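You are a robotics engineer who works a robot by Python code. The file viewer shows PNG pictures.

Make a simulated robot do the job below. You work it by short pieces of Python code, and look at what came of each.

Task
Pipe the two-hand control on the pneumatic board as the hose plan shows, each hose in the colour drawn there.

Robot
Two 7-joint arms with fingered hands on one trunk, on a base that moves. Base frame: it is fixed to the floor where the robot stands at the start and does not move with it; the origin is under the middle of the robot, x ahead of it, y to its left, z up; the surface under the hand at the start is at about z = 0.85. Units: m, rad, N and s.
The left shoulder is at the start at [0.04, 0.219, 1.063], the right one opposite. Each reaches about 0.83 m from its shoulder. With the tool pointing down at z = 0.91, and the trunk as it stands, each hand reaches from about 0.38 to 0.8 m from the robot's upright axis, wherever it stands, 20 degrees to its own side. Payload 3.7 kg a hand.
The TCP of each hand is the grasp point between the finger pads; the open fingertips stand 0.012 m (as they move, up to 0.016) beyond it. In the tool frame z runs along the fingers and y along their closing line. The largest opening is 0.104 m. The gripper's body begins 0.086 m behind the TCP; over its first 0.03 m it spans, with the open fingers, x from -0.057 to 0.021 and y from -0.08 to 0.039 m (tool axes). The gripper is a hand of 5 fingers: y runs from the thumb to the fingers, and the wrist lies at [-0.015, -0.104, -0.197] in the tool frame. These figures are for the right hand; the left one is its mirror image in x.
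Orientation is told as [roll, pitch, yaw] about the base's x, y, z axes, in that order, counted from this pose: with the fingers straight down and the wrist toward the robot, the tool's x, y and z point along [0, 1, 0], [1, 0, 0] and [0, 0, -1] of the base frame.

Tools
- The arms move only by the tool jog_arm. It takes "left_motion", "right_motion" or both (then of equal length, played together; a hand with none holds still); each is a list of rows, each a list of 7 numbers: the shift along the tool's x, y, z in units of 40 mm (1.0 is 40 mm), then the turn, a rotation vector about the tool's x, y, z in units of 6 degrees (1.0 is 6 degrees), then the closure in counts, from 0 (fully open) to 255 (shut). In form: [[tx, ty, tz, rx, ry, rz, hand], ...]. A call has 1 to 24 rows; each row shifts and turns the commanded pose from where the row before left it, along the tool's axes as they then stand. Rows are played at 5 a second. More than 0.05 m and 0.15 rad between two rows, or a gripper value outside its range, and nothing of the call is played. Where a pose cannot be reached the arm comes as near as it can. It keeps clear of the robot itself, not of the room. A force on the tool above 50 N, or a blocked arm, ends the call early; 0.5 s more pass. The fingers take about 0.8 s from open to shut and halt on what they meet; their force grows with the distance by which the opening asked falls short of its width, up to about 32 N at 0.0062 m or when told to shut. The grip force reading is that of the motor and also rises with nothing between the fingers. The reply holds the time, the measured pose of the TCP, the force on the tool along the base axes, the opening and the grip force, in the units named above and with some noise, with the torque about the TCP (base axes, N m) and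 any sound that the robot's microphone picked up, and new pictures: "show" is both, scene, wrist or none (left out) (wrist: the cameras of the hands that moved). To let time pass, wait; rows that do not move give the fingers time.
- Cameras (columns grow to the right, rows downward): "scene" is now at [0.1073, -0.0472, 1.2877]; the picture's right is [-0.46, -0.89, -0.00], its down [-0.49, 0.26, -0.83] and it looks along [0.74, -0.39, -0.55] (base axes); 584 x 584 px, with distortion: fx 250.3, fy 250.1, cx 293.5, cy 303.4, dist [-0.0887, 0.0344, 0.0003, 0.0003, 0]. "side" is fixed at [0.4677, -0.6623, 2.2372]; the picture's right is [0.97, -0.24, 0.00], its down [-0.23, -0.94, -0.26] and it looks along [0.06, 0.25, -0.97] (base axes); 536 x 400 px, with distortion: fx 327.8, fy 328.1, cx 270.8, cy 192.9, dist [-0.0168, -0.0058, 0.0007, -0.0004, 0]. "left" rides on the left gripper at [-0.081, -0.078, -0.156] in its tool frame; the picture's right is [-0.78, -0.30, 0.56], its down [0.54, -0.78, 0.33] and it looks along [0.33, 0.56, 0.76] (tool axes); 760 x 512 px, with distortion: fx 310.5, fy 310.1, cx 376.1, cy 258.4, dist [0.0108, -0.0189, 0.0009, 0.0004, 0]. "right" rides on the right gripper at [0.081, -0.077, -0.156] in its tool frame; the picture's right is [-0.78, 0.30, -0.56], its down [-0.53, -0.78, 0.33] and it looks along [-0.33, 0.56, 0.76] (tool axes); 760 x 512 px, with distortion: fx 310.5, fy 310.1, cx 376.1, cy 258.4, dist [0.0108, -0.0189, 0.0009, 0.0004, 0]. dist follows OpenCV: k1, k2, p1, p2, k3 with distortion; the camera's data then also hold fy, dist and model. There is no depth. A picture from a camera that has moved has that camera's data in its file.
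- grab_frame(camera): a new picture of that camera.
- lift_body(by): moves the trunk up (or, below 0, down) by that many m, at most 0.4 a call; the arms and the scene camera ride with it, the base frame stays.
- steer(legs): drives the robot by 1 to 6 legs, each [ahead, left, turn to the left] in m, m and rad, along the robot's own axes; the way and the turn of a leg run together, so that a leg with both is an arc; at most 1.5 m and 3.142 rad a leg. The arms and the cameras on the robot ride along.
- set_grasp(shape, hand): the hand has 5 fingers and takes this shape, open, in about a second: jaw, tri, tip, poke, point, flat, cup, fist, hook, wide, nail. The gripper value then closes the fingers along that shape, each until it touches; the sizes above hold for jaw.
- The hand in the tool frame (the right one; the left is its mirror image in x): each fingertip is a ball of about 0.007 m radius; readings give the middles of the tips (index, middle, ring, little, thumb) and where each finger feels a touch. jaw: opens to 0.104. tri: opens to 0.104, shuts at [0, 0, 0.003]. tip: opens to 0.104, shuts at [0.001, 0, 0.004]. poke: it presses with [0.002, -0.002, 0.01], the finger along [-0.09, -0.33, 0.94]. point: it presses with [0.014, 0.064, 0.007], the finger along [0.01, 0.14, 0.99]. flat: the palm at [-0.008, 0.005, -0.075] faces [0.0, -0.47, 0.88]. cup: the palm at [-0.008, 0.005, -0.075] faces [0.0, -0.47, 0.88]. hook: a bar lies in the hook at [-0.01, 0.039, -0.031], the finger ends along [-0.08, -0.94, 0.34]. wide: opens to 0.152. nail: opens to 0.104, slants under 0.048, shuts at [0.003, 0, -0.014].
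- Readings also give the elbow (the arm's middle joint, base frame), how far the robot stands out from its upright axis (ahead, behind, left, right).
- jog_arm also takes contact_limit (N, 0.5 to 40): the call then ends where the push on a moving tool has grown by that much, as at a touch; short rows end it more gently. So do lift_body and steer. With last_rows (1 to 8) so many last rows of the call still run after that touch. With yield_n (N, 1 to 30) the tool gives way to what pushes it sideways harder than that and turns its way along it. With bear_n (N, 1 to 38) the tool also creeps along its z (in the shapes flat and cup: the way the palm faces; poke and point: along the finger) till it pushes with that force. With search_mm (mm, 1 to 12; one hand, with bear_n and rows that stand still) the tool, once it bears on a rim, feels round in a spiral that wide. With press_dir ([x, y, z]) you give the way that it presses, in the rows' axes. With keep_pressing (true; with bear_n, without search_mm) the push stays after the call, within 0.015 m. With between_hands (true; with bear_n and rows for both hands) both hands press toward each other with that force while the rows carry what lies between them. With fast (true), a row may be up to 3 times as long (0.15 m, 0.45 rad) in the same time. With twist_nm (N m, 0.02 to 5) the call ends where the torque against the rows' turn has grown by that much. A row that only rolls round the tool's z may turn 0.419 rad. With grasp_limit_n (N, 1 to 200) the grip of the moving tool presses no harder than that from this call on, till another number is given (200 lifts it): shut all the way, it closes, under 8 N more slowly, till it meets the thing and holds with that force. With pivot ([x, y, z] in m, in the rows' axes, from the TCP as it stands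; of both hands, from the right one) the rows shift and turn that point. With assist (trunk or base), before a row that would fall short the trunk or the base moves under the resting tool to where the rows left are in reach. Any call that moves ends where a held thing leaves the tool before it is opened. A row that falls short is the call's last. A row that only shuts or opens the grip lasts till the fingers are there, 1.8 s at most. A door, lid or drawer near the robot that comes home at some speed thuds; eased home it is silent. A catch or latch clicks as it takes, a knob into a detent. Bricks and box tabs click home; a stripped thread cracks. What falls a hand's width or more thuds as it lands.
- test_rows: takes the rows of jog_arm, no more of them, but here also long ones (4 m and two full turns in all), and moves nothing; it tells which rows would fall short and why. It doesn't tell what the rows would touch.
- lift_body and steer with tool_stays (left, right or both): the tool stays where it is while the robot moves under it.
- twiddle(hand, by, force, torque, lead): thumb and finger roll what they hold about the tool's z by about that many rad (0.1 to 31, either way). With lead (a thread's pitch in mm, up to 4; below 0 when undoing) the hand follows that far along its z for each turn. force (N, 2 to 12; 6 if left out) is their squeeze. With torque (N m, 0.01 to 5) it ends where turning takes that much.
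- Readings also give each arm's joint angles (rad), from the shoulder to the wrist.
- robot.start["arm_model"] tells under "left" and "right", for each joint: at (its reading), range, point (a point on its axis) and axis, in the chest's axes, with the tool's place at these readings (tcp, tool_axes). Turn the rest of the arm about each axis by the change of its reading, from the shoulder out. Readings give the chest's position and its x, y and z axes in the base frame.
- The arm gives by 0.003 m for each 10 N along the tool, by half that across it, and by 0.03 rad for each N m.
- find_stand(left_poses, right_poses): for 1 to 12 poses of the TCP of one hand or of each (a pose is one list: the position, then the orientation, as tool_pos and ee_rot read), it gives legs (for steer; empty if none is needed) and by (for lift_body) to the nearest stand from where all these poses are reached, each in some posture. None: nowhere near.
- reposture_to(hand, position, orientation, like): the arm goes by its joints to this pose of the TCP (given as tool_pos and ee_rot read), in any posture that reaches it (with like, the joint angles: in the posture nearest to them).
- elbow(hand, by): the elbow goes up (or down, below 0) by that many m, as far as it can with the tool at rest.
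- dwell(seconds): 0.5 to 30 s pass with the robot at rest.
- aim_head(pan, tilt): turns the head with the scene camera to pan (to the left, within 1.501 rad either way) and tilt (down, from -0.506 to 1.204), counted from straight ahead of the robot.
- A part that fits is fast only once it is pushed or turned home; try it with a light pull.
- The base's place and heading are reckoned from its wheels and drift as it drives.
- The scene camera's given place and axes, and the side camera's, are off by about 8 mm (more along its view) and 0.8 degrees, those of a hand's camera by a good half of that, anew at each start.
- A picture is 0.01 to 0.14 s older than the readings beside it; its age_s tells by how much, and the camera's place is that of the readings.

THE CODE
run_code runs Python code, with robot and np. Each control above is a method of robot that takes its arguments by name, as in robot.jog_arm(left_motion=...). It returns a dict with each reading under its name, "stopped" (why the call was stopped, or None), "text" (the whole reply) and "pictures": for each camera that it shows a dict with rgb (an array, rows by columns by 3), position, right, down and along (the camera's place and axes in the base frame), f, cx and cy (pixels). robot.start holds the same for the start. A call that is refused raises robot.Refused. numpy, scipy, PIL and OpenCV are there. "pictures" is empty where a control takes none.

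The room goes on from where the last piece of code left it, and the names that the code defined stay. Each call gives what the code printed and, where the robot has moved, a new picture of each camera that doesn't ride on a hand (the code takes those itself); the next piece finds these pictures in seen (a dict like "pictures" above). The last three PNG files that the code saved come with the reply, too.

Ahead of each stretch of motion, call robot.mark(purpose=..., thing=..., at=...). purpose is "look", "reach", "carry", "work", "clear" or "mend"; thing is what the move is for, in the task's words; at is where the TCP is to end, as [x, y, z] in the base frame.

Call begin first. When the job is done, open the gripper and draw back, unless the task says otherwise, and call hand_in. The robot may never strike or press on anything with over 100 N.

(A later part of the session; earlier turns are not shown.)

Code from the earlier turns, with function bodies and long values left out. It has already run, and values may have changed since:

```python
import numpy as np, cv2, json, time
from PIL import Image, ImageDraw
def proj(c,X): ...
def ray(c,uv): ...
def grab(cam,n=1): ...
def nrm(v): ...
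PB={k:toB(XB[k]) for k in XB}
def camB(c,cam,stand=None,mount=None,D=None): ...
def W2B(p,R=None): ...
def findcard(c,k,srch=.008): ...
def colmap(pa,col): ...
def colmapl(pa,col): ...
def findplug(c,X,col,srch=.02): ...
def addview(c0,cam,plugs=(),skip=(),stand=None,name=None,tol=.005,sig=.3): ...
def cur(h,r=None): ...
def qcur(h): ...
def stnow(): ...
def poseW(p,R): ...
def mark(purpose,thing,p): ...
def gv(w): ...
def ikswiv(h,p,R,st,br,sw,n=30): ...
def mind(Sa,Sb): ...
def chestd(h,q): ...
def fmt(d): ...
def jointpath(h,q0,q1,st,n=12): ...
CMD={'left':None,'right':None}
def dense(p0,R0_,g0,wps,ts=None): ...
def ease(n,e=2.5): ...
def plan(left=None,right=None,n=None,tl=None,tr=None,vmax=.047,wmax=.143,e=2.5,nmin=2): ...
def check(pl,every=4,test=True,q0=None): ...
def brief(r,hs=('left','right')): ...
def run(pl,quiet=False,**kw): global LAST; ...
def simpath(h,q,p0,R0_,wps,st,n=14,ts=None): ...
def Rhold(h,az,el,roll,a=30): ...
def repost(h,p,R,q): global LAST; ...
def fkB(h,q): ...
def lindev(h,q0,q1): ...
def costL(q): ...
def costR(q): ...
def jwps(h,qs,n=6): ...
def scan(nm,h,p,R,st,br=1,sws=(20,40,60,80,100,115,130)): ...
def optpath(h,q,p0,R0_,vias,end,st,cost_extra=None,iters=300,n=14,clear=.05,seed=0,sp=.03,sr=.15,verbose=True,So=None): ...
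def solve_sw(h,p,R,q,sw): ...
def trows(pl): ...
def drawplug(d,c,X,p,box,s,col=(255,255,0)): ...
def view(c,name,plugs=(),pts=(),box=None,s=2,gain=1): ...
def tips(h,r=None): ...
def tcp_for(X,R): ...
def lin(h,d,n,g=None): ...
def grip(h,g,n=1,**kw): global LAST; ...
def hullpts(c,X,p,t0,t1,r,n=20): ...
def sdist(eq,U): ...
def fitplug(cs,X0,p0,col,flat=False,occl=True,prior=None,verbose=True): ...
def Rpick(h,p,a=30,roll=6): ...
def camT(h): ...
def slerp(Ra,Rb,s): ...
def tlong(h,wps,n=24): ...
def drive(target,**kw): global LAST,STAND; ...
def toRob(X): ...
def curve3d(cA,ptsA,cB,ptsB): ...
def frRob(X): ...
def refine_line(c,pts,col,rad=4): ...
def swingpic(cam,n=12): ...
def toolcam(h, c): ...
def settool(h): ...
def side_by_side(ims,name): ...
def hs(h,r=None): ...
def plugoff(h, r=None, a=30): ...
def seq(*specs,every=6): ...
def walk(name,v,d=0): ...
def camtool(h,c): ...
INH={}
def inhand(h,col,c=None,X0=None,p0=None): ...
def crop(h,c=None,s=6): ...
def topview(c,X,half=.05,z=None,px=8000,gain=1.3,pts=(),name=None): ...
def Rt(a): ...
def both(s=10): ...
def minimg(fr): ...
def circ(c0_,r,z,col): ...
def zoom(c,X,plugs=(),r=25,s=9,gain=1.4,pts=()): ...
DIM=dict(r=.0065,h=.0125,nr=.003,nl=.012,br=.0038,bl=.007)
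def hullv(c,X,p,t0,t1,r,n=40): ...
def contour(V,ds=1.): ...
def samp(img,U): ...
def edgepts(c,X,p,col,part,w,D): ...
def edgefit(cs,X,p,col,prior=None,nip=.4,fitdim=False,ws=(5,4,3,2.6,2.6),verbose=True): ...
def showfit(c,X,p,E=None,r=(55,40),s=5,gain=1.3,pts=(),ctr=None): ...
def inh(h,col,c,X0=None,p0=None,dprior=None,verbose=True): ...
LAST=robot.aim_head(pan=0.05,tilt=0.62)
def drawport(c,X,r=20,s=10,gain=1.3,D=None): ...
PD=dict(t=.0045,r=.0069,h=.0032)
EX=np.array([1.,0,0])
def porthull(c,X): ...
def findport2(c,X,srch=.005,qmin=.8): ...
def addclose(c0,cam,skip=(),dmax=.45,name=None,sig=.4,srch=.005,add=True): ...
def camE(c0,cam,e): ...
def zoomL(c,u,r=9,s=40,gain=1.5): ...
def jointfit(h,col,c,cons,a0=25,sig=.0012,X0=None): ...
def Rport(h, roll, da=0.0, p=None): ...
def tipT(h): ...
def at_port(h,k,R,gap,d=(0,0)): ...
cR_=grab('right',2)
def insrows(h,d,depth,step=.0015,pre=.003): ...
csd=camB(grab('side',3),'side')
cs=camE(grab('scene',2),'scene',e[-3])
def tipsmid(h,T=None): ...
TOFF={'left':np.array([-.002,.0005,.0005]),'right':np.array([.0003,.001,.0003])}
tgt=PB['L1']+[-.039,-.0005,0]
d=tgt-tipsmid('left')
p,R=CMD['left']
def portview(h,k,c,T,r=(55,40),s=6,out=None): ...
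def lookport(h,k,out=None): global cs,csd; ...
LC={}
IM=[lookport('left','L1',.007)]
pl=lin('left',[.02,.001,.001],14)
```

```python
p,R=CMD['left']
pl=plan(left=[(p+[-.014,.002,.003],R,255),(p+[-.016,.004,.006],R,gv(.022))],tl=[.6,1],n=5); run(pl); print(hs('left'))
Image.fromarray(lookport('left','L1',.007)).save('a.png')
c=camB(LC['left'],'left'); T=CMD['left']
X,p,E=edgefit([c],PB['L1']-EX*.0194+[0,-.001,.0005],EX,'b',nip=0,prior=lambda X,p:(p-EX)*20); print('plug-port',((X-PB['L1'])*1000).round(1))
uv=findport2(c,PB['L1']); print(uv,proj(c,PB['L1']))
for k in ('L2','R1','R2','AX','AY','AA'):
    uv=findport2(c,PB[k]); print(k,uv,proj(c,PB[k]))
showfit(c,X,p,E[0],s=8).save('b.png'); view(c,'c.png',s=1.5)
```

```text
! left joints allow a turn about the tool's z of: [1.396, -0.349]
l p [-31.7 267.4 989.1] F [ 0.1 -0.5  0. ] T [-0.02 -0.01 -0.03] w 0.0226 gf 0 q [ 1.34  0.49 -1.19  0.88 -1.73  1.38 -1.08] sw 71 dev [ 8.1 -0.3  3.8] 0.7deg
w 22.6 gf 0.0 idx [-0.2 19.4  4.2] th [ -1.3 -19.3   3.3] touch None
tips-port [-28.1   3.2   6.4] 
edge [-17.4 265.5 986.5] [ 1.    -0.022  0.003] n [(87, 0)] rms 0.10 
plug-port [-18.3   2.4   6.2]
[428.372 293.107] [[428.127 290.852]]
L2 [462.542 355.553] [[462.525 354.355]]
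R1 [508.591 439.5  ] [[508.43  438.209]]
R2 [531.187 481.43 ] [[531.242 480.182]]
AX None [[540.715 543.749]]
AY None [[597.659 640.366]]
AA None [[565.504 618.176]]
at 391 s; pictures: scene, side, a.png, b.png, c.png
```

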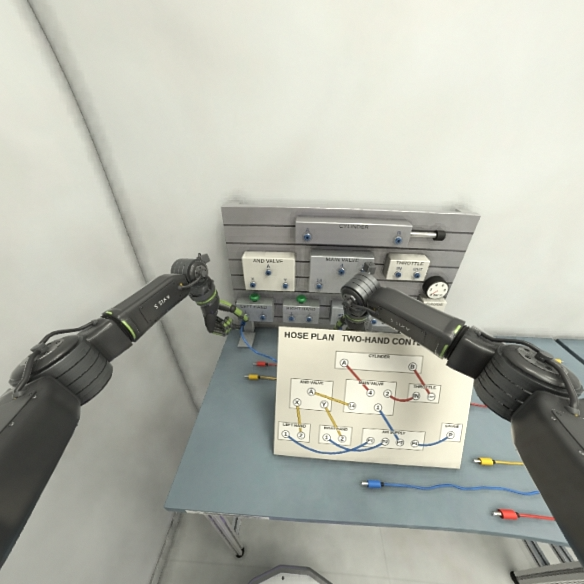

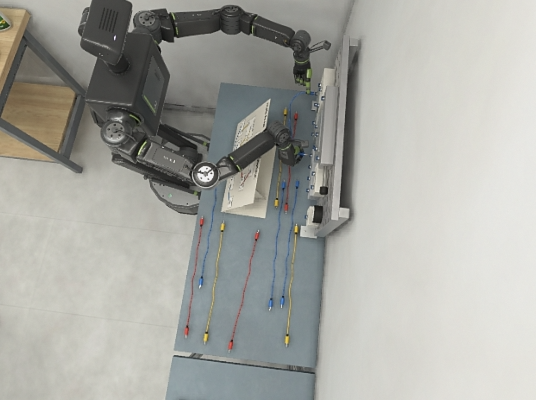

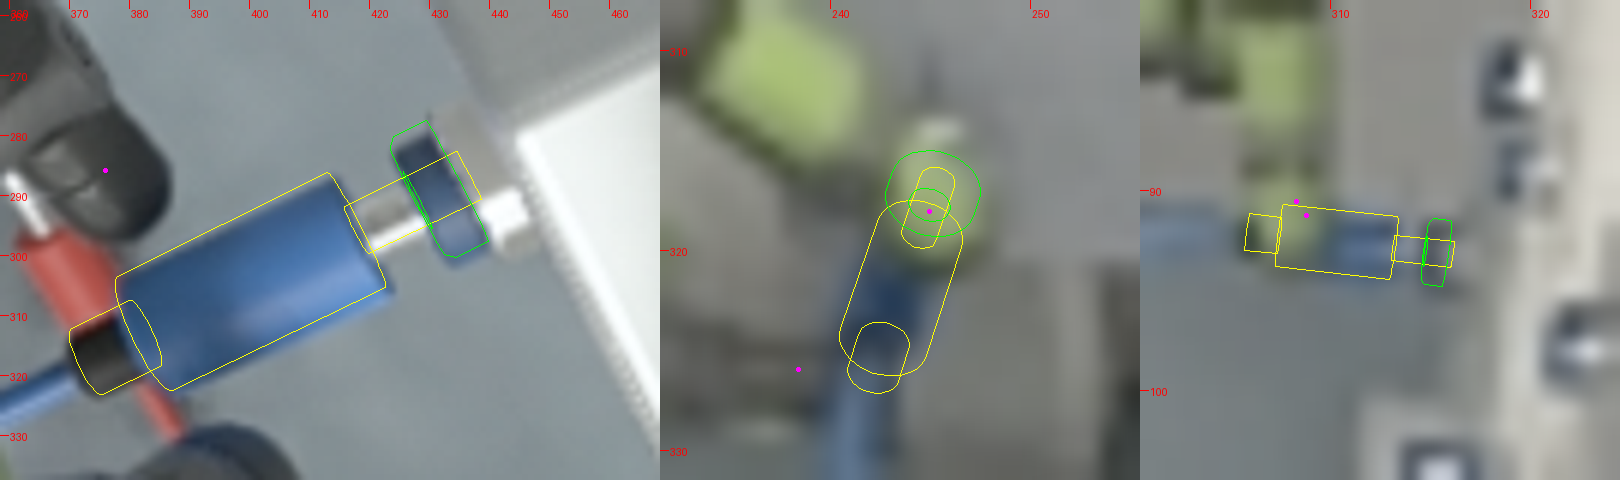

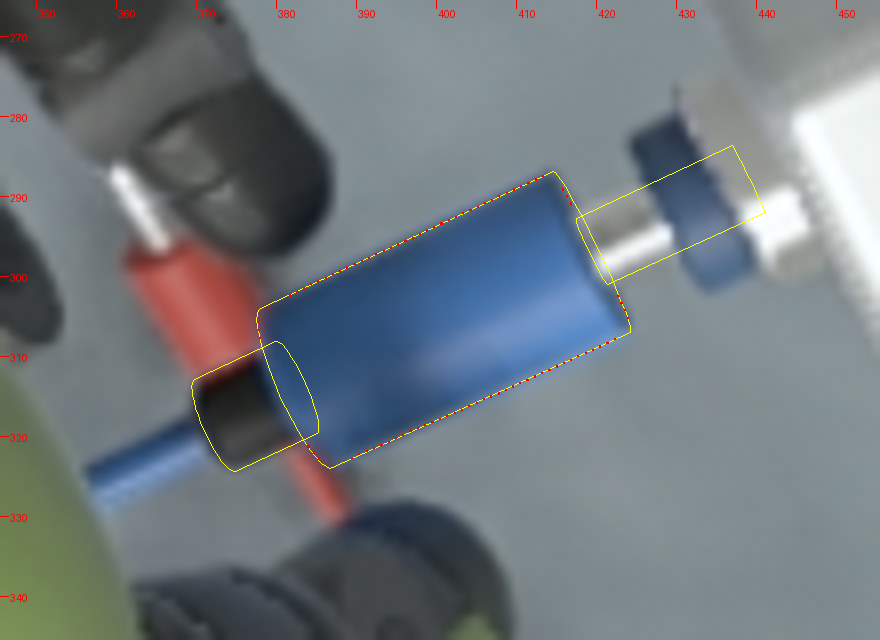

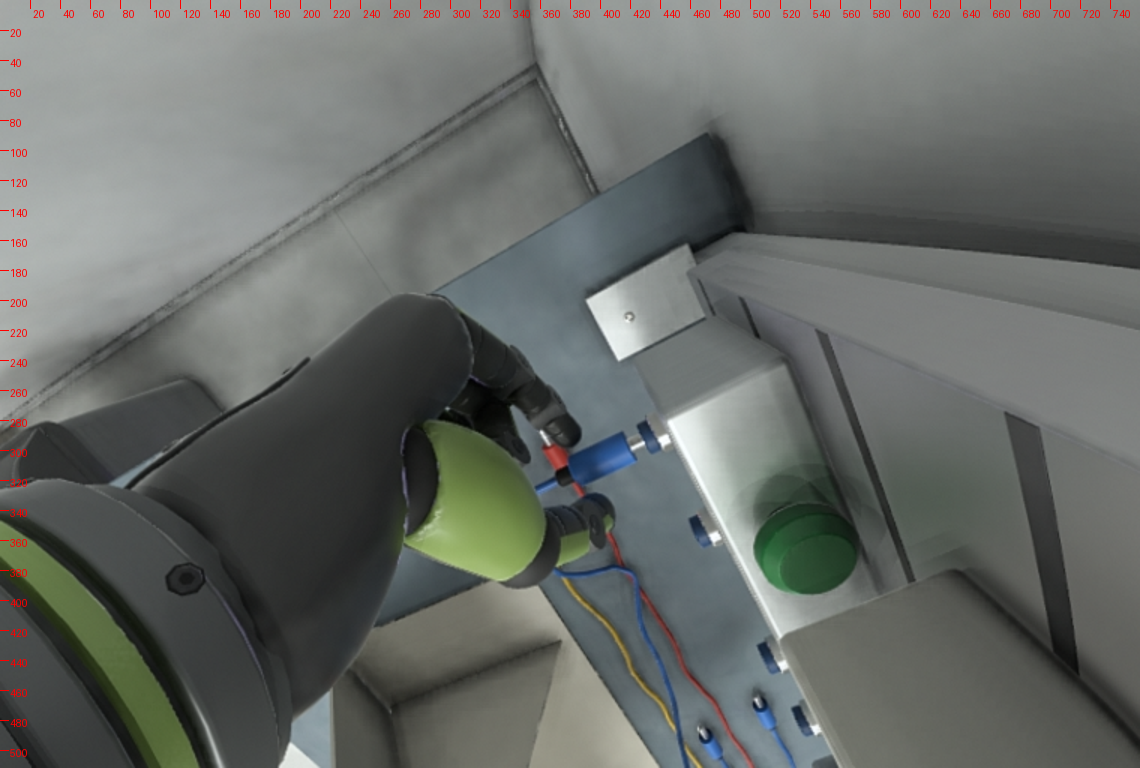

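```python
DIM.update(r=.00678,h=.01283,nr=.0028,nl=.0132,br=.0039,bl=.0065)
RAYT={h:nrm(np.array([0,0,.004])-camtool(h,LC['left'] if h=='left' else cR_)['position']) for h in ('left','right')}
TOFF={'left':np.array([-.002,.0005,.0005])+RAYT['left']*.005,'right':np.array([.0003,.001,.0003])+RAYT['right']*.004}
def tipT(h): return INH[h][0]+INH[h][1]*(DIM['h']+DIM['nl'])
X,p,E=edgefit([c],PB['L1']-EX*.0184+[0,-.001,.0005],EX,'b',nip=0,prior=lambda X,p:(p-EX)*20); print('plug-port',((X-PB['L1'])*1000).round(1),'tips-port',((tipsmid('left')-PB['L1'])*1000).round(1))
T=CMD['left']; out=T[1]@np.array([np.sin(np.radians(13)),0,np.cos(np.radians(13))]); print(out)
d=X-EX*.004+out*.0015-tipsmid('left'); print(d*1000)
pl=plan(left=[(T[0]+d,T[1],gv(.018))],n=3); run(pl); settool('left'); print('tips-plug',((tipsmid('left')-X)*1000).round(1))
grip('left',255,1,grasp_limit_n=8); LAST=robot.dwell(seconds=1); print(hs('left'),plugoff('left',a=13),W2B(np.zeros(3),np.eye(3))[1]@LAST['left_mean force'])
Image.fromarray(lookport('left','L1',.0057)).save('a.png')
```

```text
edge [-18.4 262.4 980.7] [ 1.    -0.021  0.003] n [(87, 0)] rms 0.10 
plug-port [-19.3  -0.7   0.3] tips-port [-29.1   0.9   2. ]
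[ 0.005 -0.787 -0.617]
[ 5.857 -2.808 -2.643]
  ! left joints allow a turn about the tool's z of: [1.396, -0.175]
l p [-25.8 265.1 987.3] F [-0.2 -0.4  0.1] T [-0.03 -0.    0.  ] w 0.0189 gf 0 q [ 1.35  0.46 -1.19  0.82 -1.73  1.37 -1.1 ] sw 71 dev [-0.8 -0.8  0.6] 0.2deg
tips-plug [-5.6 -0.4 -0.4]
  ! left joints allow a turn about the tool's z of: [1.396, -0.175]
l p [-25.9 265.1 987. ] F [-0.8  0.1 -0.2] T [0.01 0.03 0.02] w 0.0125 gf 8 q [ 1.35  0.46 -1.19  0.83 -1.73  1.37 -1.1 ] sw 71 dev [ 0.4 -1.2  0. ] 0.1deg
   tips [-0.0013, 0.0121, 0.0034] [-0.0001, -0.0118, 0.0033] touch [[-0.0013, 0.0072, 0.0043], None, None, None, [0.0, -0.0054, 0.0026]]
w 12.6 gf 7.5 idx [-1.3 12.1  3.4] th [  0.2 -11.6   1.7] touch [[-1.0, 7.3, 3.8], None, None, None, [0.4, -7.0, 1.6]] 0.0004582489206877397 [-0.206 -0.133 -0.11 ]
tips-port [-24.9  -0.6   0. ]
at 394 s; pictures: scene, side, a.png
```

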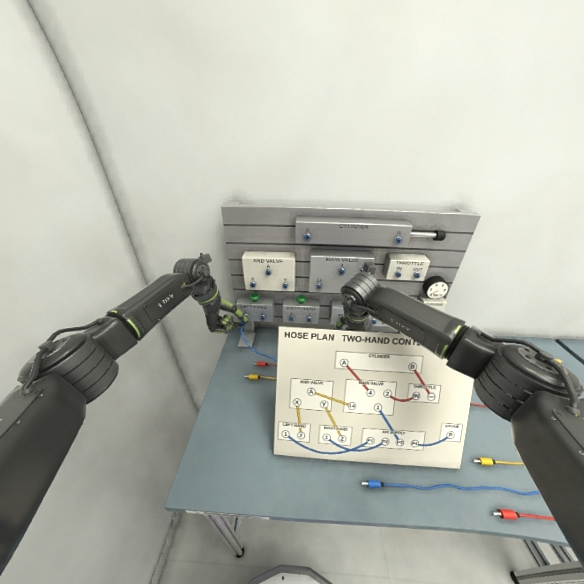

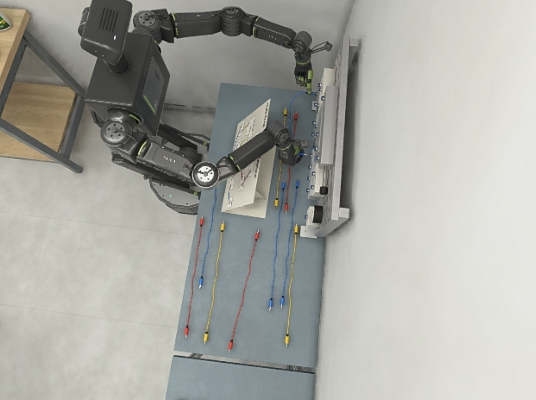

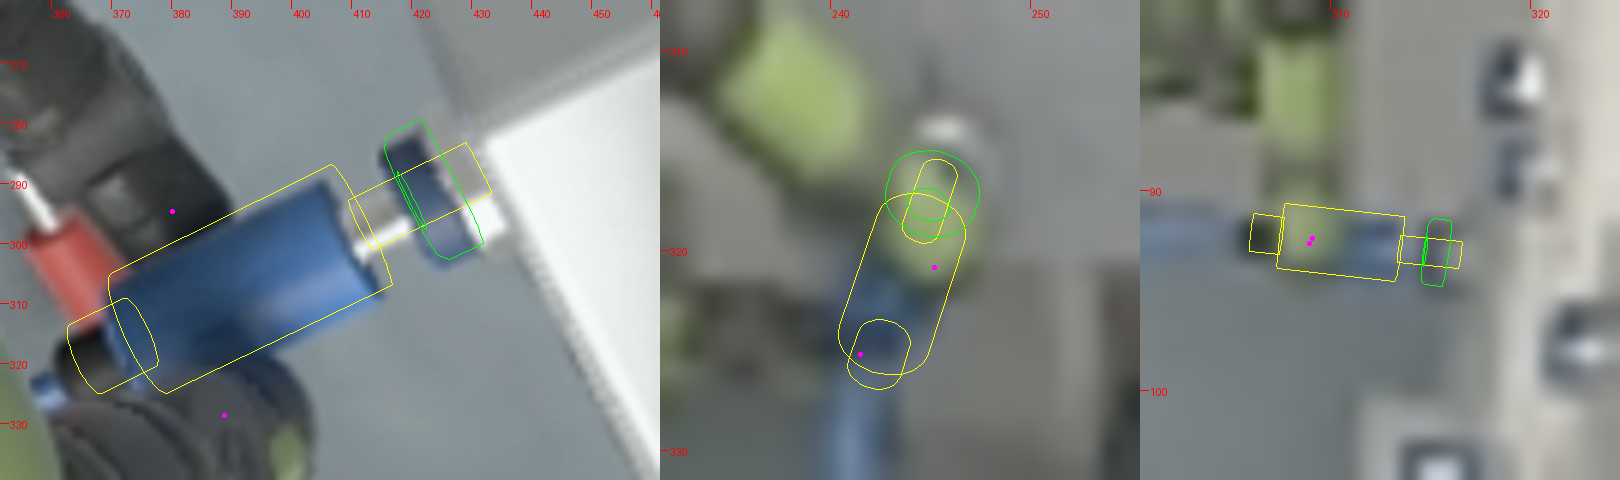

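```python
def Fb(h,mean=True): return (W2B(np.zeros(3),np.eye(3))[1]@(LAST.get(h+'_mean force') if mean and LAST.get(h+'_mean force') is not None else LAST[h+'_contact_force'])).round(1)
def heard(): return [l for l in LAST['text'].split('\n') if l.startswith('heard')]
grip('left',255,1,grasp_limit_n=20)
IM=[crop('left',grab('left'),5)]
for i in range(3):
    pl=lin('left',[.004,0,0],4); pl['left']['rows']=np.vstack([pl['left']['rows']]); run(pl,quiet=True); print(i,Fb('left',False),heard(),hs('left'))
    IM.append(crop('left',grab('left'),5))
    if heard() or abs(Fb('left',False)[0])>14: break
side_by_side(IM,'a.png')
```

```text
! left joints allow a turn about the tool's z of: [1.396, -0.175]
l p [-25.9 265.3 987.5] F [3.  0.3 0.3] T [ 0.01  0.   -0.04] w 0.0111 gf 20 q [ 1.35  0.46 -1.19  0.83 -1.73  1.37 -1.1 ] sw 71 dev [ 0.2 -1.   0.7] 0.1deg
   tips [-0.0011, 0.0113, 0.0033] [0.0008, -0.0113, 0.0029] touch [[-0.0011, 0.0073, 0.0031], None, None, None, [0.0003, -0.0056, 0.0022]]
0 [-6.1 -0.8  0.7] [] w 11.0 gf 19.4 idx [-1.1 11.3  3.3] th [  0.6 -11.3   2.5] touch [[-0.8, 7.8, 3.3], None, None, None, [0.9, -6.3, 1.8]]
1 [-11.7   0.4  -0.4] [] w 11.3 gf 20.3 idx [-1.1 11.3  3.3] th [  2.1 -11.1   1.7] touch [[-0.2, 8.2, 2.4], None, None, None, [1.1, -6.2, 1.3]]
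2 [-16.3  -0.4   1. ] [] w 11.2 gf 20.5 idx [-1.1 11.3  3.3] th [  2.8 -10.7   2.5] touch [[-0.9, 7.1, 3.1], None, None, None, [2.9, -6.0, 2.1]]
at 398 s; pictures: scene, side, a.png
```

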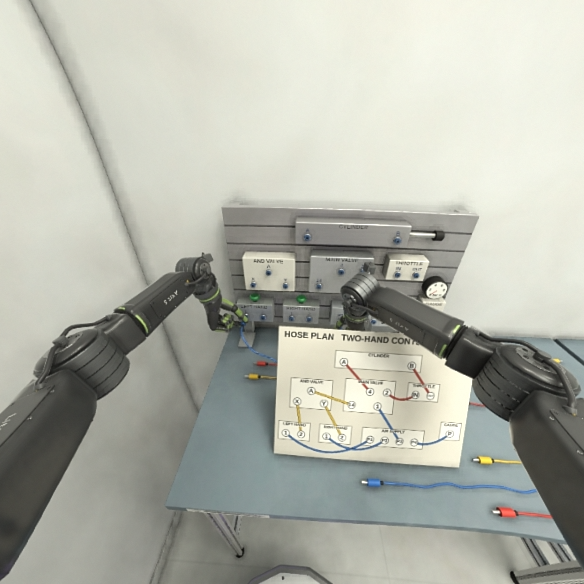

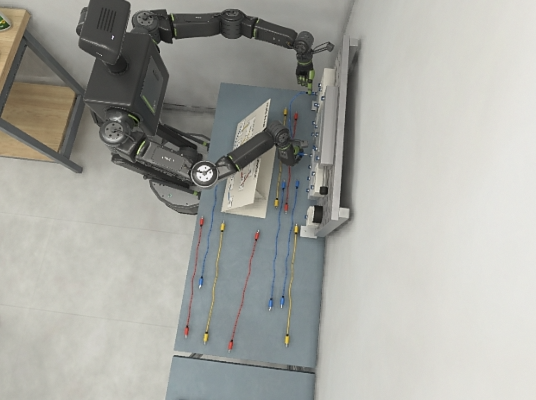

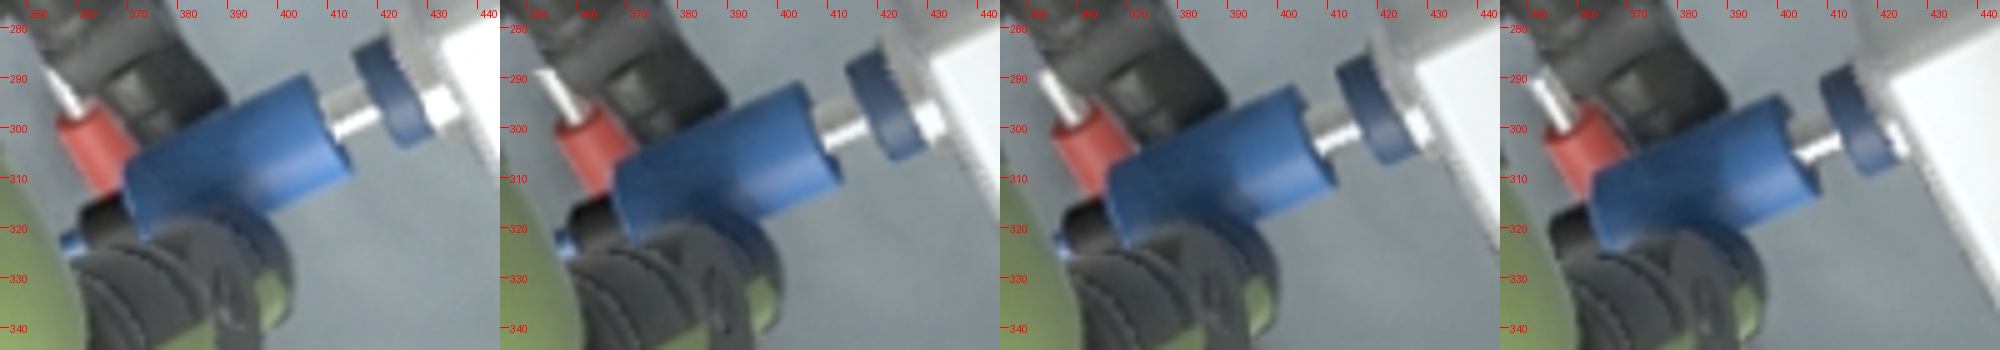

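```python
def vis(h,k,col='b',out0=.006):
    c0=grab(h,2); c=camB(c0,h); uv=findport2(c,PB[k],qmin=.6)
    Pm=PB[k] if uv is None else c['position']+ray(c,uv)*np.linalg.norm(PB[k]-c['position'])
    X,p,E=edgefit([c],Pm-EX*(DIM['h']+out0),EX,col,nip=0,prior=lambda X,p:np.r_[(p-EX)*20,(X-Pm)@nrm(Pm-c['position']-EX*((Pm-c['position'])@EX))*2000],verbose=False)
    g=(Pm[0]-X[0]-DIM['h'])*1000; print('   nipple showing %.1f mm'%g, 'n',len(E[0][1]), 'port found' if uv is not None else 'port not found'); return crop(h,c0,5)
IM=[vis('left','L1')]
pl=lin('left',[.012,0,0],8); run(pl,quiet=True,grasp_limit_n=30,contact_limit=13,last_rows=None) if False else run(pl,quiet=True,grasp_limit_n=30); print(Fb('left',False),heard(),hs('left')); IM.append(vis('left','L1'))
F=Fb('left',False)[0]
pl=lin('left',[F/1500,0,0],4); run(pl,quiet=True,grasp_limit_n=15); print(Fb('left',False),heard(),hs('left')); IM.append(vis('left','L1'))
side_by_side(IM,'a.png')
```

```text
nipple showing 4.7 mm n 43 port found
[-24.4  -0.3   2. ] [] w 9.4 gf 30.9 idx [-1.1 11.3  3.3] th [ 12.  -10.    0.3] touch [[-0.9, 7.8, 2.9], None, None, None, [11.9, -5.1, 0.3]]
   nipple showing 4.8 mm n 18 port found
[ 1.6 -0.   0.7] [] w 10.9 gf 15.1 idx [-4.  10.9  3.5] th [  4.5 -11.    2.4] touch [[-2.7, 7.4, 3.9], None, None, None, [5.5, -6.4, 1.3]]
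   nipple showing 4.9 mm n 38 port found
at 402 s; pictures: scene, side, a.png
```

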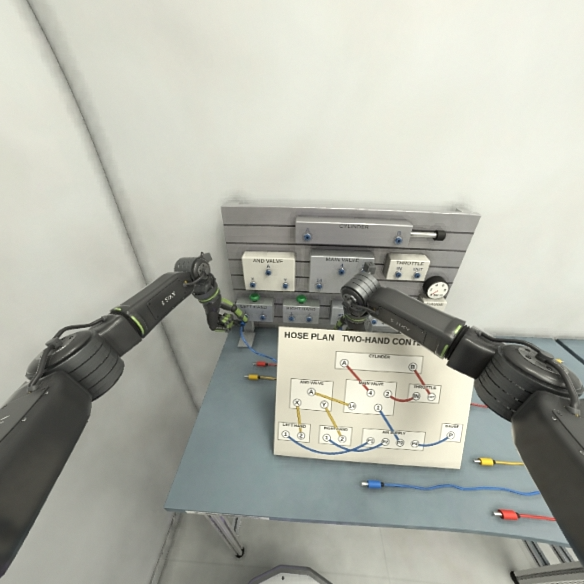

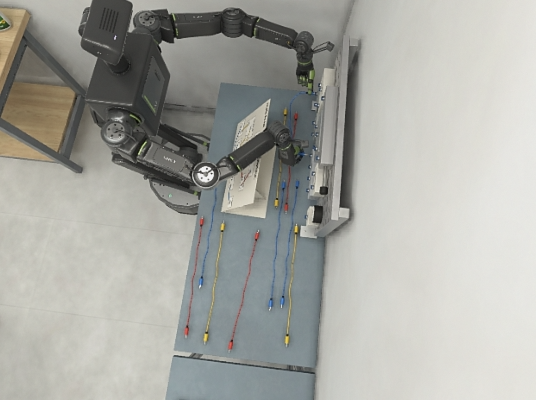

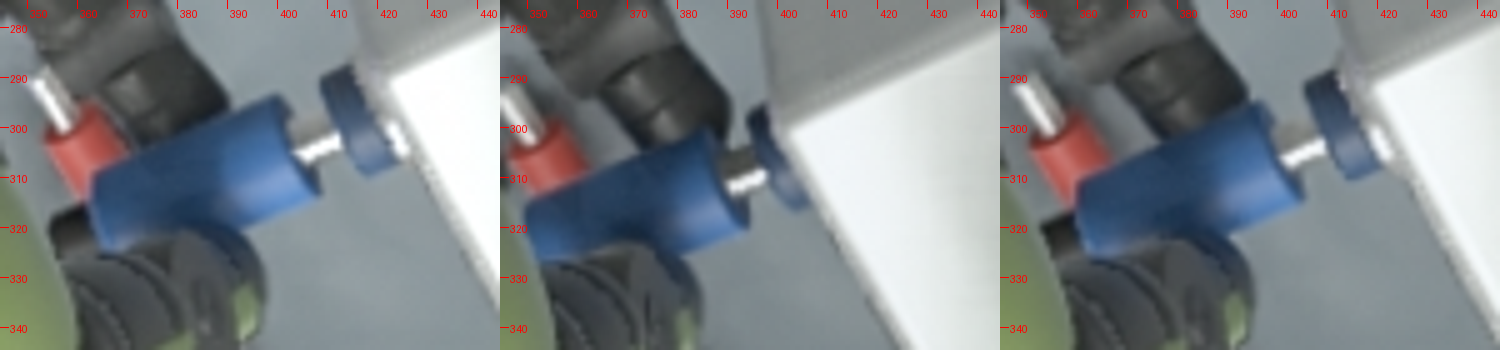

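```python
IM=[]
for i in range(2):
    pl=lin('left',[-.0025,0,0],3); run(pl,quiet=True); LAST=robot.dwell(seconds=.5); print(Fb('left'),heard(),hs('left')); IM.append(vis('left','L1'))
    if Fb('left')[0]>5.5: break
side_by_side(IM,'a.png'); print(hs('right'))
```

```text
[ 6.7 -0.1  0. ] [] w 11.1 gf 15.4 idx [-3.1 13.   4.4] th [  4.5 -11.    2.4] touch [[-4.1, 7.4, 4.0], None, None, None, [5.0, -5.8, 2.6]]
   nipple showing 5.6 mm n 45 port found
w 5.8 gf 2.8 idx [ 1.1 10.8  4.5] th [  0.6 -12.6   3.3] touch [[0.4, 6.9, 3.1], None, None, None, [0.4, -6.9, 3.9]]
at 404 s; pictures: scene, side, a.png
```

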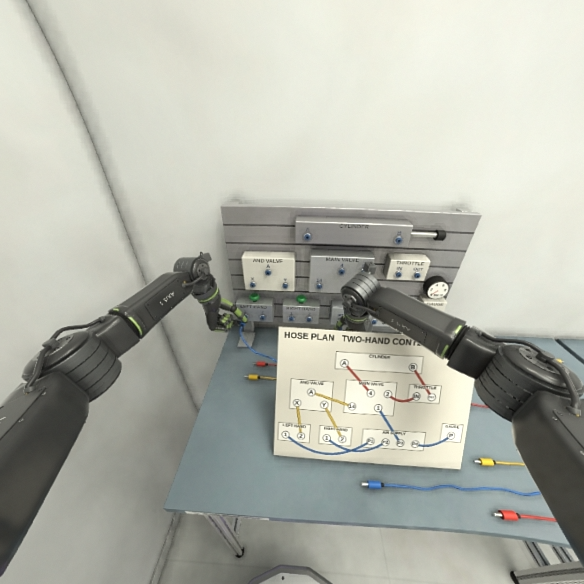

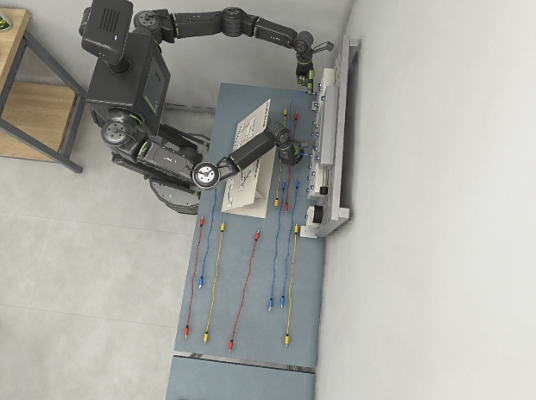

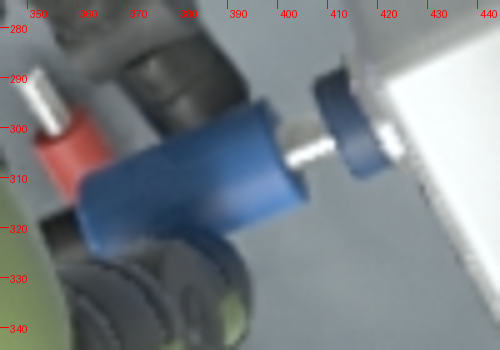

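```python
IM=[]
LAST=robot.dwell(seconds=1); print(Fb('left')); IM.append(vis('left','L1'))
pl=lin('left',[-.002,0,0],2); run(pl,quiet=True); LAST=robot.dwell(seconds=.5); print(Fb('left'),heard(),hs('left')); IM.append(vis('left','L1'))
side_by_side(IM,'a.png')
```

```text
[ 6.1 -0.5 -0.1]
   nipple showing 5.7 mm n 42 port found
[ 7.6  0.4 -0. ] [] w 11.2 gf 15.4 idx [-5.6 11.5  3.5] th [  4.8 -10.4   2.1] touch [[-5.4, 7.8, 3.8], None, None, None, [5.2, -4.7, 1.7]]
   nipple showing 5.9 mm n 38 port found
at 406 s; pictures: scene, side, a.png
```

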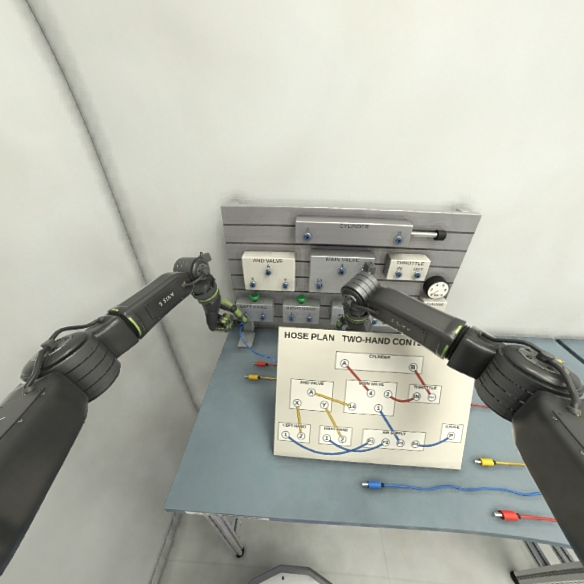

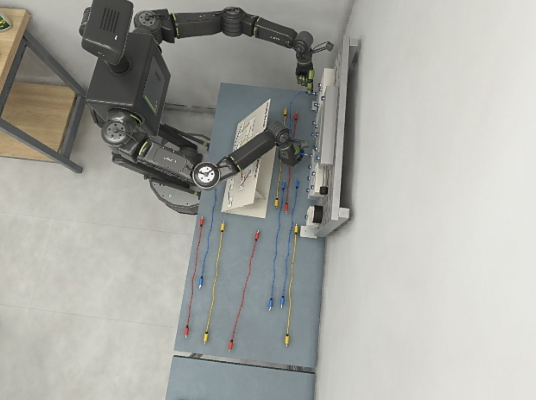

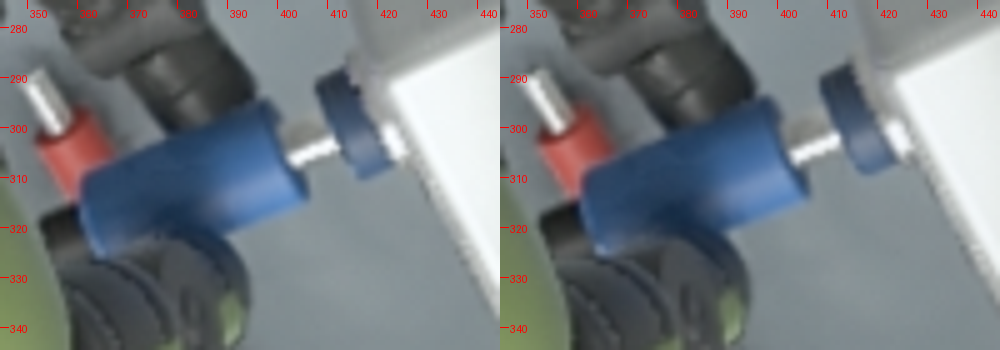

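```python
IM=[]
pl=lin('left',[.005,0,0],3); run(pl,quiet=True); LAST=robot.dwell(seconds=.5); print(Fb('left'),heard(),hs('left')); IM.append(vis('left','L1'))
side_by_side(IM,'a.png')
```

```text
[-3.  -0.5 -2.5] [] w 10.8 gf 15.1 idx [-4.  12.4  4. ] th [  7.5 -10.    0.7] touch [[-3.7, 8.0, 3.4], None, None, None, [7.1, -4.6, 1.2]]
   nipple showing 5.8 mm n 44 port found
at 408 s; pictures: scene, side, a.png
```

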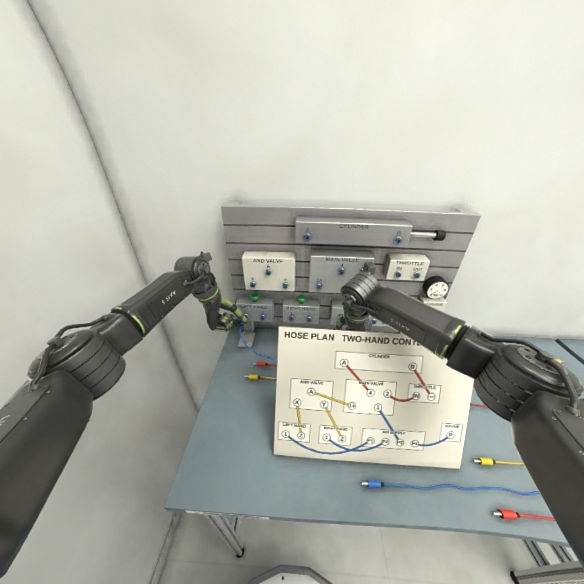

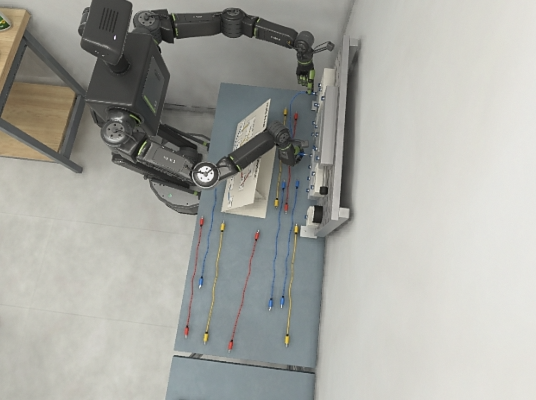

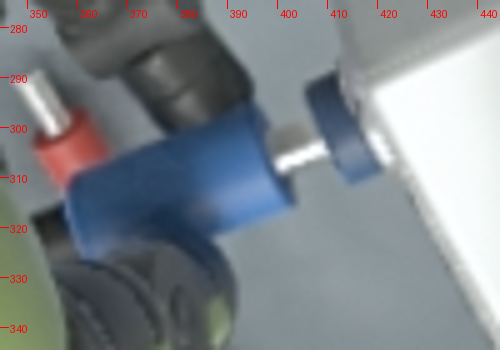

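```python
def Tb(h): return (W2B(np.zeros(3),np.eye(3))[1]@LAST[h+'_torque']).round(2)
def seatpose(h,k,col='b',out0=.006):
    c0=grab(h,2); c=camB(c0,h); CMD[h]=toolcam(h,c0); uv=findport2(c,PB[k],qmin=.6)
    Pm=PB[k] if uv is None else c['position']+ray(c,uv)*np.linalg.norm(PB[k]-c['position'])
    X,p,E=edgefit([c],Pm-EX*(DIM['h']+out0),EX,col,nip=0,prior=lambda X,p:np.r_[(p-EX)@nrm(Pm-c['position'])*30,(X-Pm)@nrm(Pm-c['position']-EX*((Pm-c['position'])@EX))*2000],verbose=False)
    print('   showing %.1f mm, tilt %.1f deg, tips-plug %s'%((Pm[0]-X[0]-DIM['h'])*1000,np.degrees(np.arccos(p[0])),((tipsmid(h)-X)*1000).round(1)),len(E[0][1])); return X,showfit(c,X,p,E[0],r=(45,35),s=5)
grip('left',gv(.018),2); X,im=seatpose('left','L1'); IM=[im]
T=CMD['left']; d=X-EX*.004+out*.0008-tipsmid('left'); print(d*1000)
run(lin('left',d,2),quiet=True); X,im=seatpose('left','L1'); IM.append(im)
grip('left',255,1,grasp_limit_n=12)
run(lin('left',[.006,0,0],4),quiet=True); LAST=robot.dwell(seconds=.5); print(Fb('left'),Tb('left'),heard(),hs('left')); cm=CMD['left']; X,im=seatpose('left','L1'); IM.append(im); CMD['left']=cm
side_by_side(IM,'a.png')
```

```text
! left joints allow a turn about the tool's z of: [1.396, -0.175]
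l p [-19.1 265.7 987.9] F [ 0.2 -0.2  0.4] T [0.   0.02 0.02] w 0.0170 gf 0 q [ 1.36  0.43 -1.2   0.75 -1.72  1.37 -1.14] sw 71 dev [-1.2 -0.6  1.1] 0.2deg
   tips [0.0007, 0.0157, 0.0035] [-0.0002, -0.0171, 0.0025] touch None
   showing 5.9 mm, tilt 1.4 deg, tips-plug [2.  0.9 0.5] 52
[-6.041 -1.516 -1.033]
   showing 6.3 mm, tilt 0.4 deg, tips-plug [-4.2 -0.6  0.2] 71
  ! left joints allow a turn about the tool's z of: [1.396, -0.175]
l p [-25.4 265.4 986.9] F [-0.   0.9 -0.9] T [-0.    0.03  0.03] w 0.0088 gf 12 q [ 1.35  0.46 -1.2   0.82 -1.73  1.37 -1.11] sw 71 dev [-1.4 -0.  -0.7] 0.2deg
   tips [-0.0003, 0.0103, 0.0038] [-0.0001, -0.0121, 0.0025] touch [[-0.0008, 0.0056, 0.0032], None, None, None, [0.0001, -0.0072, 0.002]]
[-9.5  0.6 -0.4] [-0.01  0.07  0.  ] [] w 8.6 gf 11.8 idx [-0.3 10.3  3.8] th [  2.5 -12.8   2.1] touch [[-0.9, 6.9, 4.1], None, None, None, [2.4, -7.7, 2.1]]
   showing 5.0 mm, tilt 0.8 deg, tips-plug [-2.5 -1.4 -1.3] 39
at 413 s; pictures: scene, side, a.png
```

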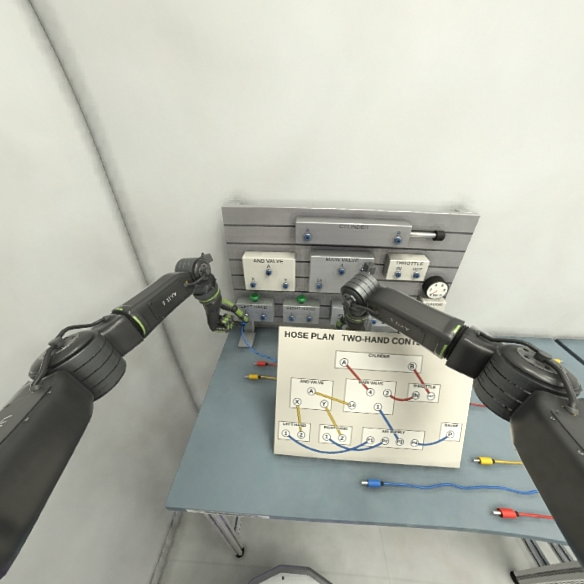

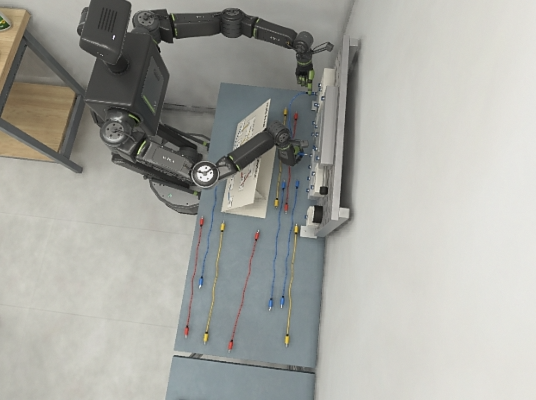

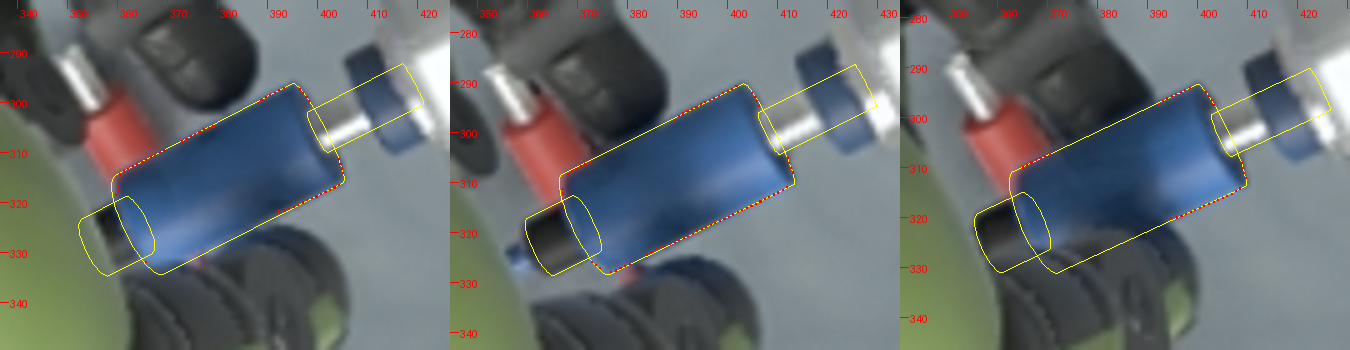

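```python
IM=[]
for i,dx in enumerate((-.0055,-.002,-.002,-.002,-.002)):
    run(lin('left',[dx,0,0],2),quiet=True); LAST=robot.dwell(seconds=.5); print(Fb('left'),Tb('left'),heard(),hs('left')); cm=CMD['left']; X,im=seatpose('left','L1'); IM.append(im); CMD['left']=cm
    if PB['L1'][0]-X[0]-DIM['h']>.009 or Fb('left')[0]>8.5: break
side_by_side(IM,'a.png')
```

```text
[-1.7  0.2 -0.2] [ 0.02 -0.02 -0.01] [] w 9.4 gf 11.3 idx [-0.3 10.3  3.8] th [  0.1 -11.8   2.4] touch [[-1.1, 6.5, 3.9], None, None, None, [0.6, -6.4, 2.8]]
   showing 5.2 mm, tilt 1.2 deg, tips-plug [-3.2 -0.8 -1.3] 41
[2.6 0.7 0.6] [-0.01 -0.03 -0.02] [] w 9.2 gf 12.1 idx [-0.3 10.3  3.8] th [ -0.1 -11.5   1.7] touch [[-0.7, 7.1, 3.5], None, None, None, [-0.6, -6.5, 2.3]]
   showing 6.0 mm, tilt 5.7 deg, tips-plug [ 6.8 -0.9 -3.1] 7
at 416 s; pictures: scene, side, a.png
```

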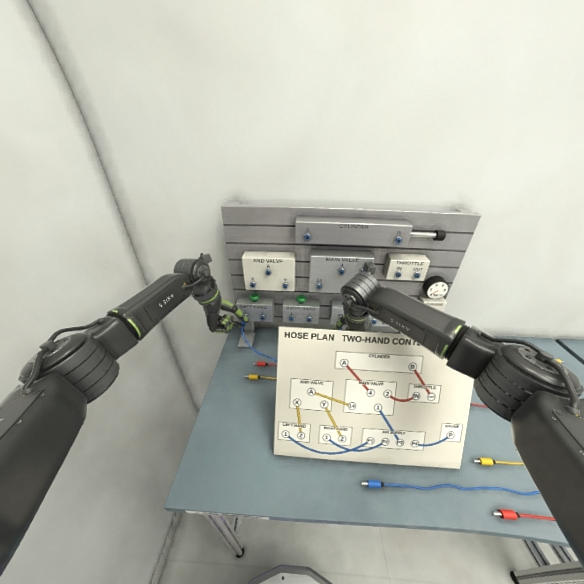

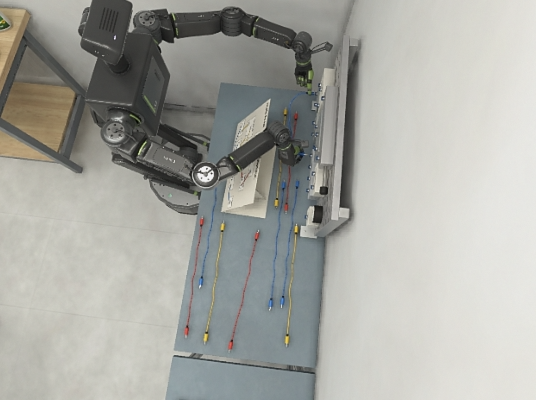

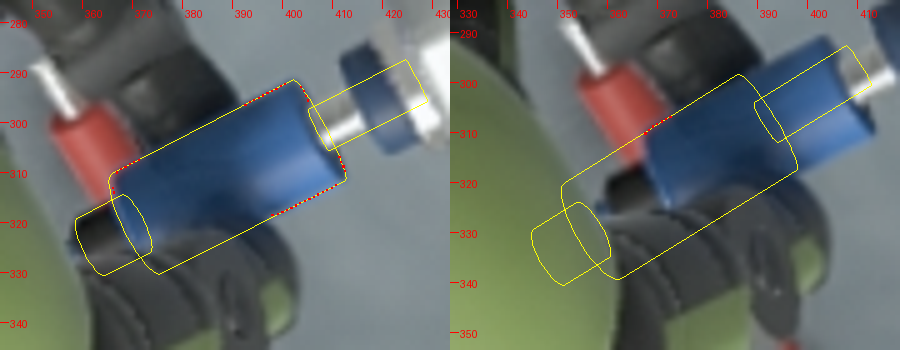

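```python
def seatpose(h,k,col='b',out0=.0055,keep=True):
    c0=grab(h,2); c=camB(c0,h); T=toolcam(h,c0); uv=findport2(c,PB[k],srch=0,qmin=.5)
    if not keep: CMD[h]=T
    if uv is not None and np.linalg.norm(uv-proj(c,PB[k])[0])>5: uv=None
    Pm=PB[k] if uv is None else c['position']+ray(c,uv)*np.linalg.norm(PB[k]-c['position'])
    X,p,E=edgefit([c],Pm-EX*(DIM['h']+out0),EX,col,nip=0,prior=lambda X,p:np.r_[(p-EX)@nrm(Pm-c['position'])*30,(X-Pm)@nrm(Pm-c['position']-EX*((Pm-c['position'])@EX))*2000],verbose=False)
    seatpose.gap=(Pm[0]-X[0]-DIM['h'])*1000
    print('   showing %.1f mm, tilt %.1f deg, tips-plug %s'%(seatpose.gap,np.degrees(np.arccos(p[0])),((tipsmid(h,T)-X)*1000).round(1)),len(E[0][1]),'' if uv is not None else 'NO PORT'); return X,showfit(c,X,p,E[0],r=(45,35),s=5)
IM=[seatpose('left','L1')[1]]
for i,dx in enumerate((-.002,-.002,-.002)):
    run(lin('left',[dx,0,0],2),quiet=True); LAST=robot.dwell(seconds=.5); print(Fb('left'),Tb('left'),heard(),hs('left')); X,im=seatpose('left','L1',out0=seatpose.gap/1000); IM.append(im)
    if seatpose.gap>8 or Fb('left')[0]>8.5: break
side_by_side(IM,'a.png')
```

```text
showing 5.4 mm, tilt 2.1 deg, tips-plug [-4.1 -0.8 -1.8] 44 
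[ 3.8 -0.2  0.4] [-0.04 -0.01 -0.01] [] w 9.2 gf 12.5 idx [-0.3 10.3  3.8] th [ -0.1 -11.5   1.7] touch [[-1.3, 6.2, 4.1], None, None, None, [-1.2, -6.3, 3.5]]
   showing 7.6 mm, tilt 2.7 deg, tips-plug [-4.3 -0.2 -0.9] 47 
[0.6 0.5 0.2] [-0.04  0.    0.  ] [] w 8.8 gf 12.6 idx [-0.3 10.3  3.8] th [ -0.1 -11.6   2.5] touch [[-0.9, 6.0, 3.8], None, None, None, [0.8, -7.4, 2.6]]
   showing 11.9 mm, tilt 2.0 deg, tips-plug [-3.9 -0.3 -1. ] 39
at 418 s; pictures: scene, side, a.png
```

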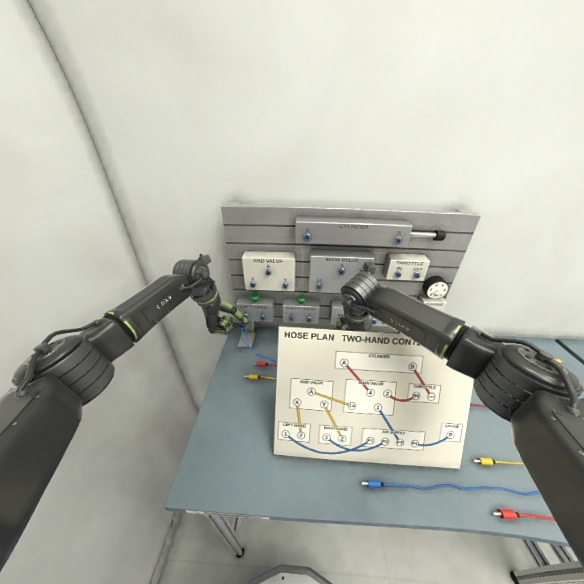

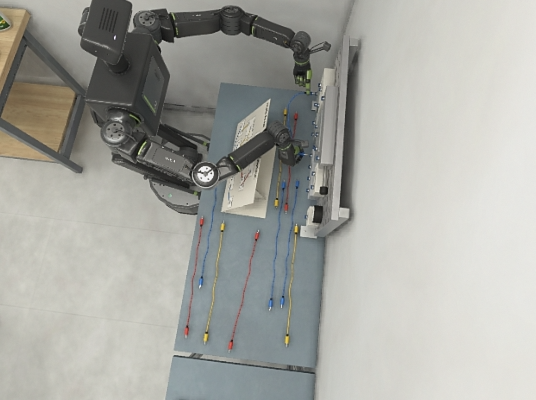

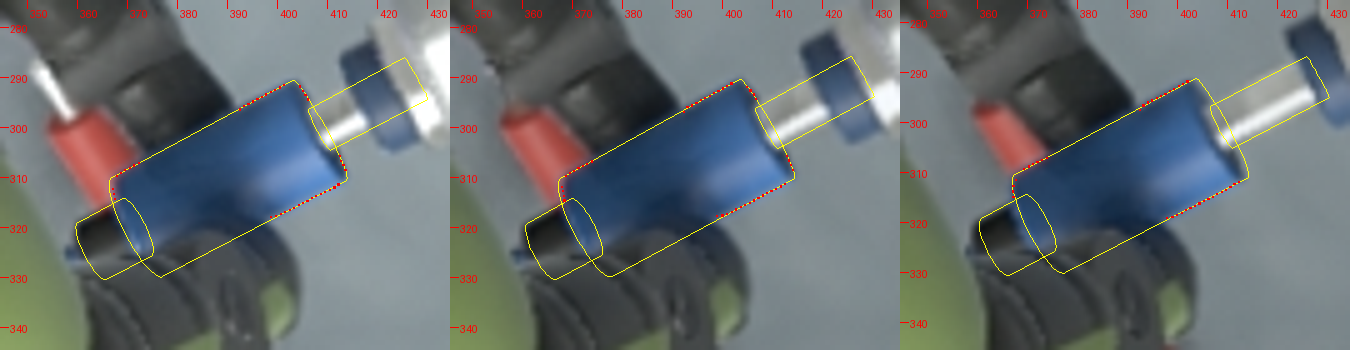

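```python
cR_=grab('right',4); cr=camB(cR_,'right'); print(cr['position'])
def portprof(c,k,r=(30,24),s=14):
    uv=findport2(c,PB[k],qmin=.5); X=c['position']+ray(c,uv)*np.linalg.norm(PB[k]-c['position']) if uv is not None else PB[k]
    u=proj(c,X+EX*.005)[0].round(); box=np.array([u[0]-r[0],u[1]-r[1],u[0]+r[0],u[1]+r[1]]); im=view(c,None,box=box,s=s,gain=1.3); d=ImageDraw.Draw(im)
    e1=nrm(np.cross(EX,X-c['position']))
    for t in range(0,17,2):
        for sg in (1,-1):
            a,b=(proj(c,[X+EX*t/1000+sg*e1*.0095,X+EX*t/1000+sg*e1*.0105])+.5-box[:2])*s; d.line([*a,*b],fill=(255,255,0)); 
            if sg==1: d.text(tuple(b),str(t),fill=(255,255,0))
    return im
side_by_side([portprof(cr,'P1'),portprof(cr,'P2')],'a.png'); view(cr,'b.png',s=2)
```

```text
[-0.033 -0.064  1.169]
at 418 s; pictures: a.png, b.png
```

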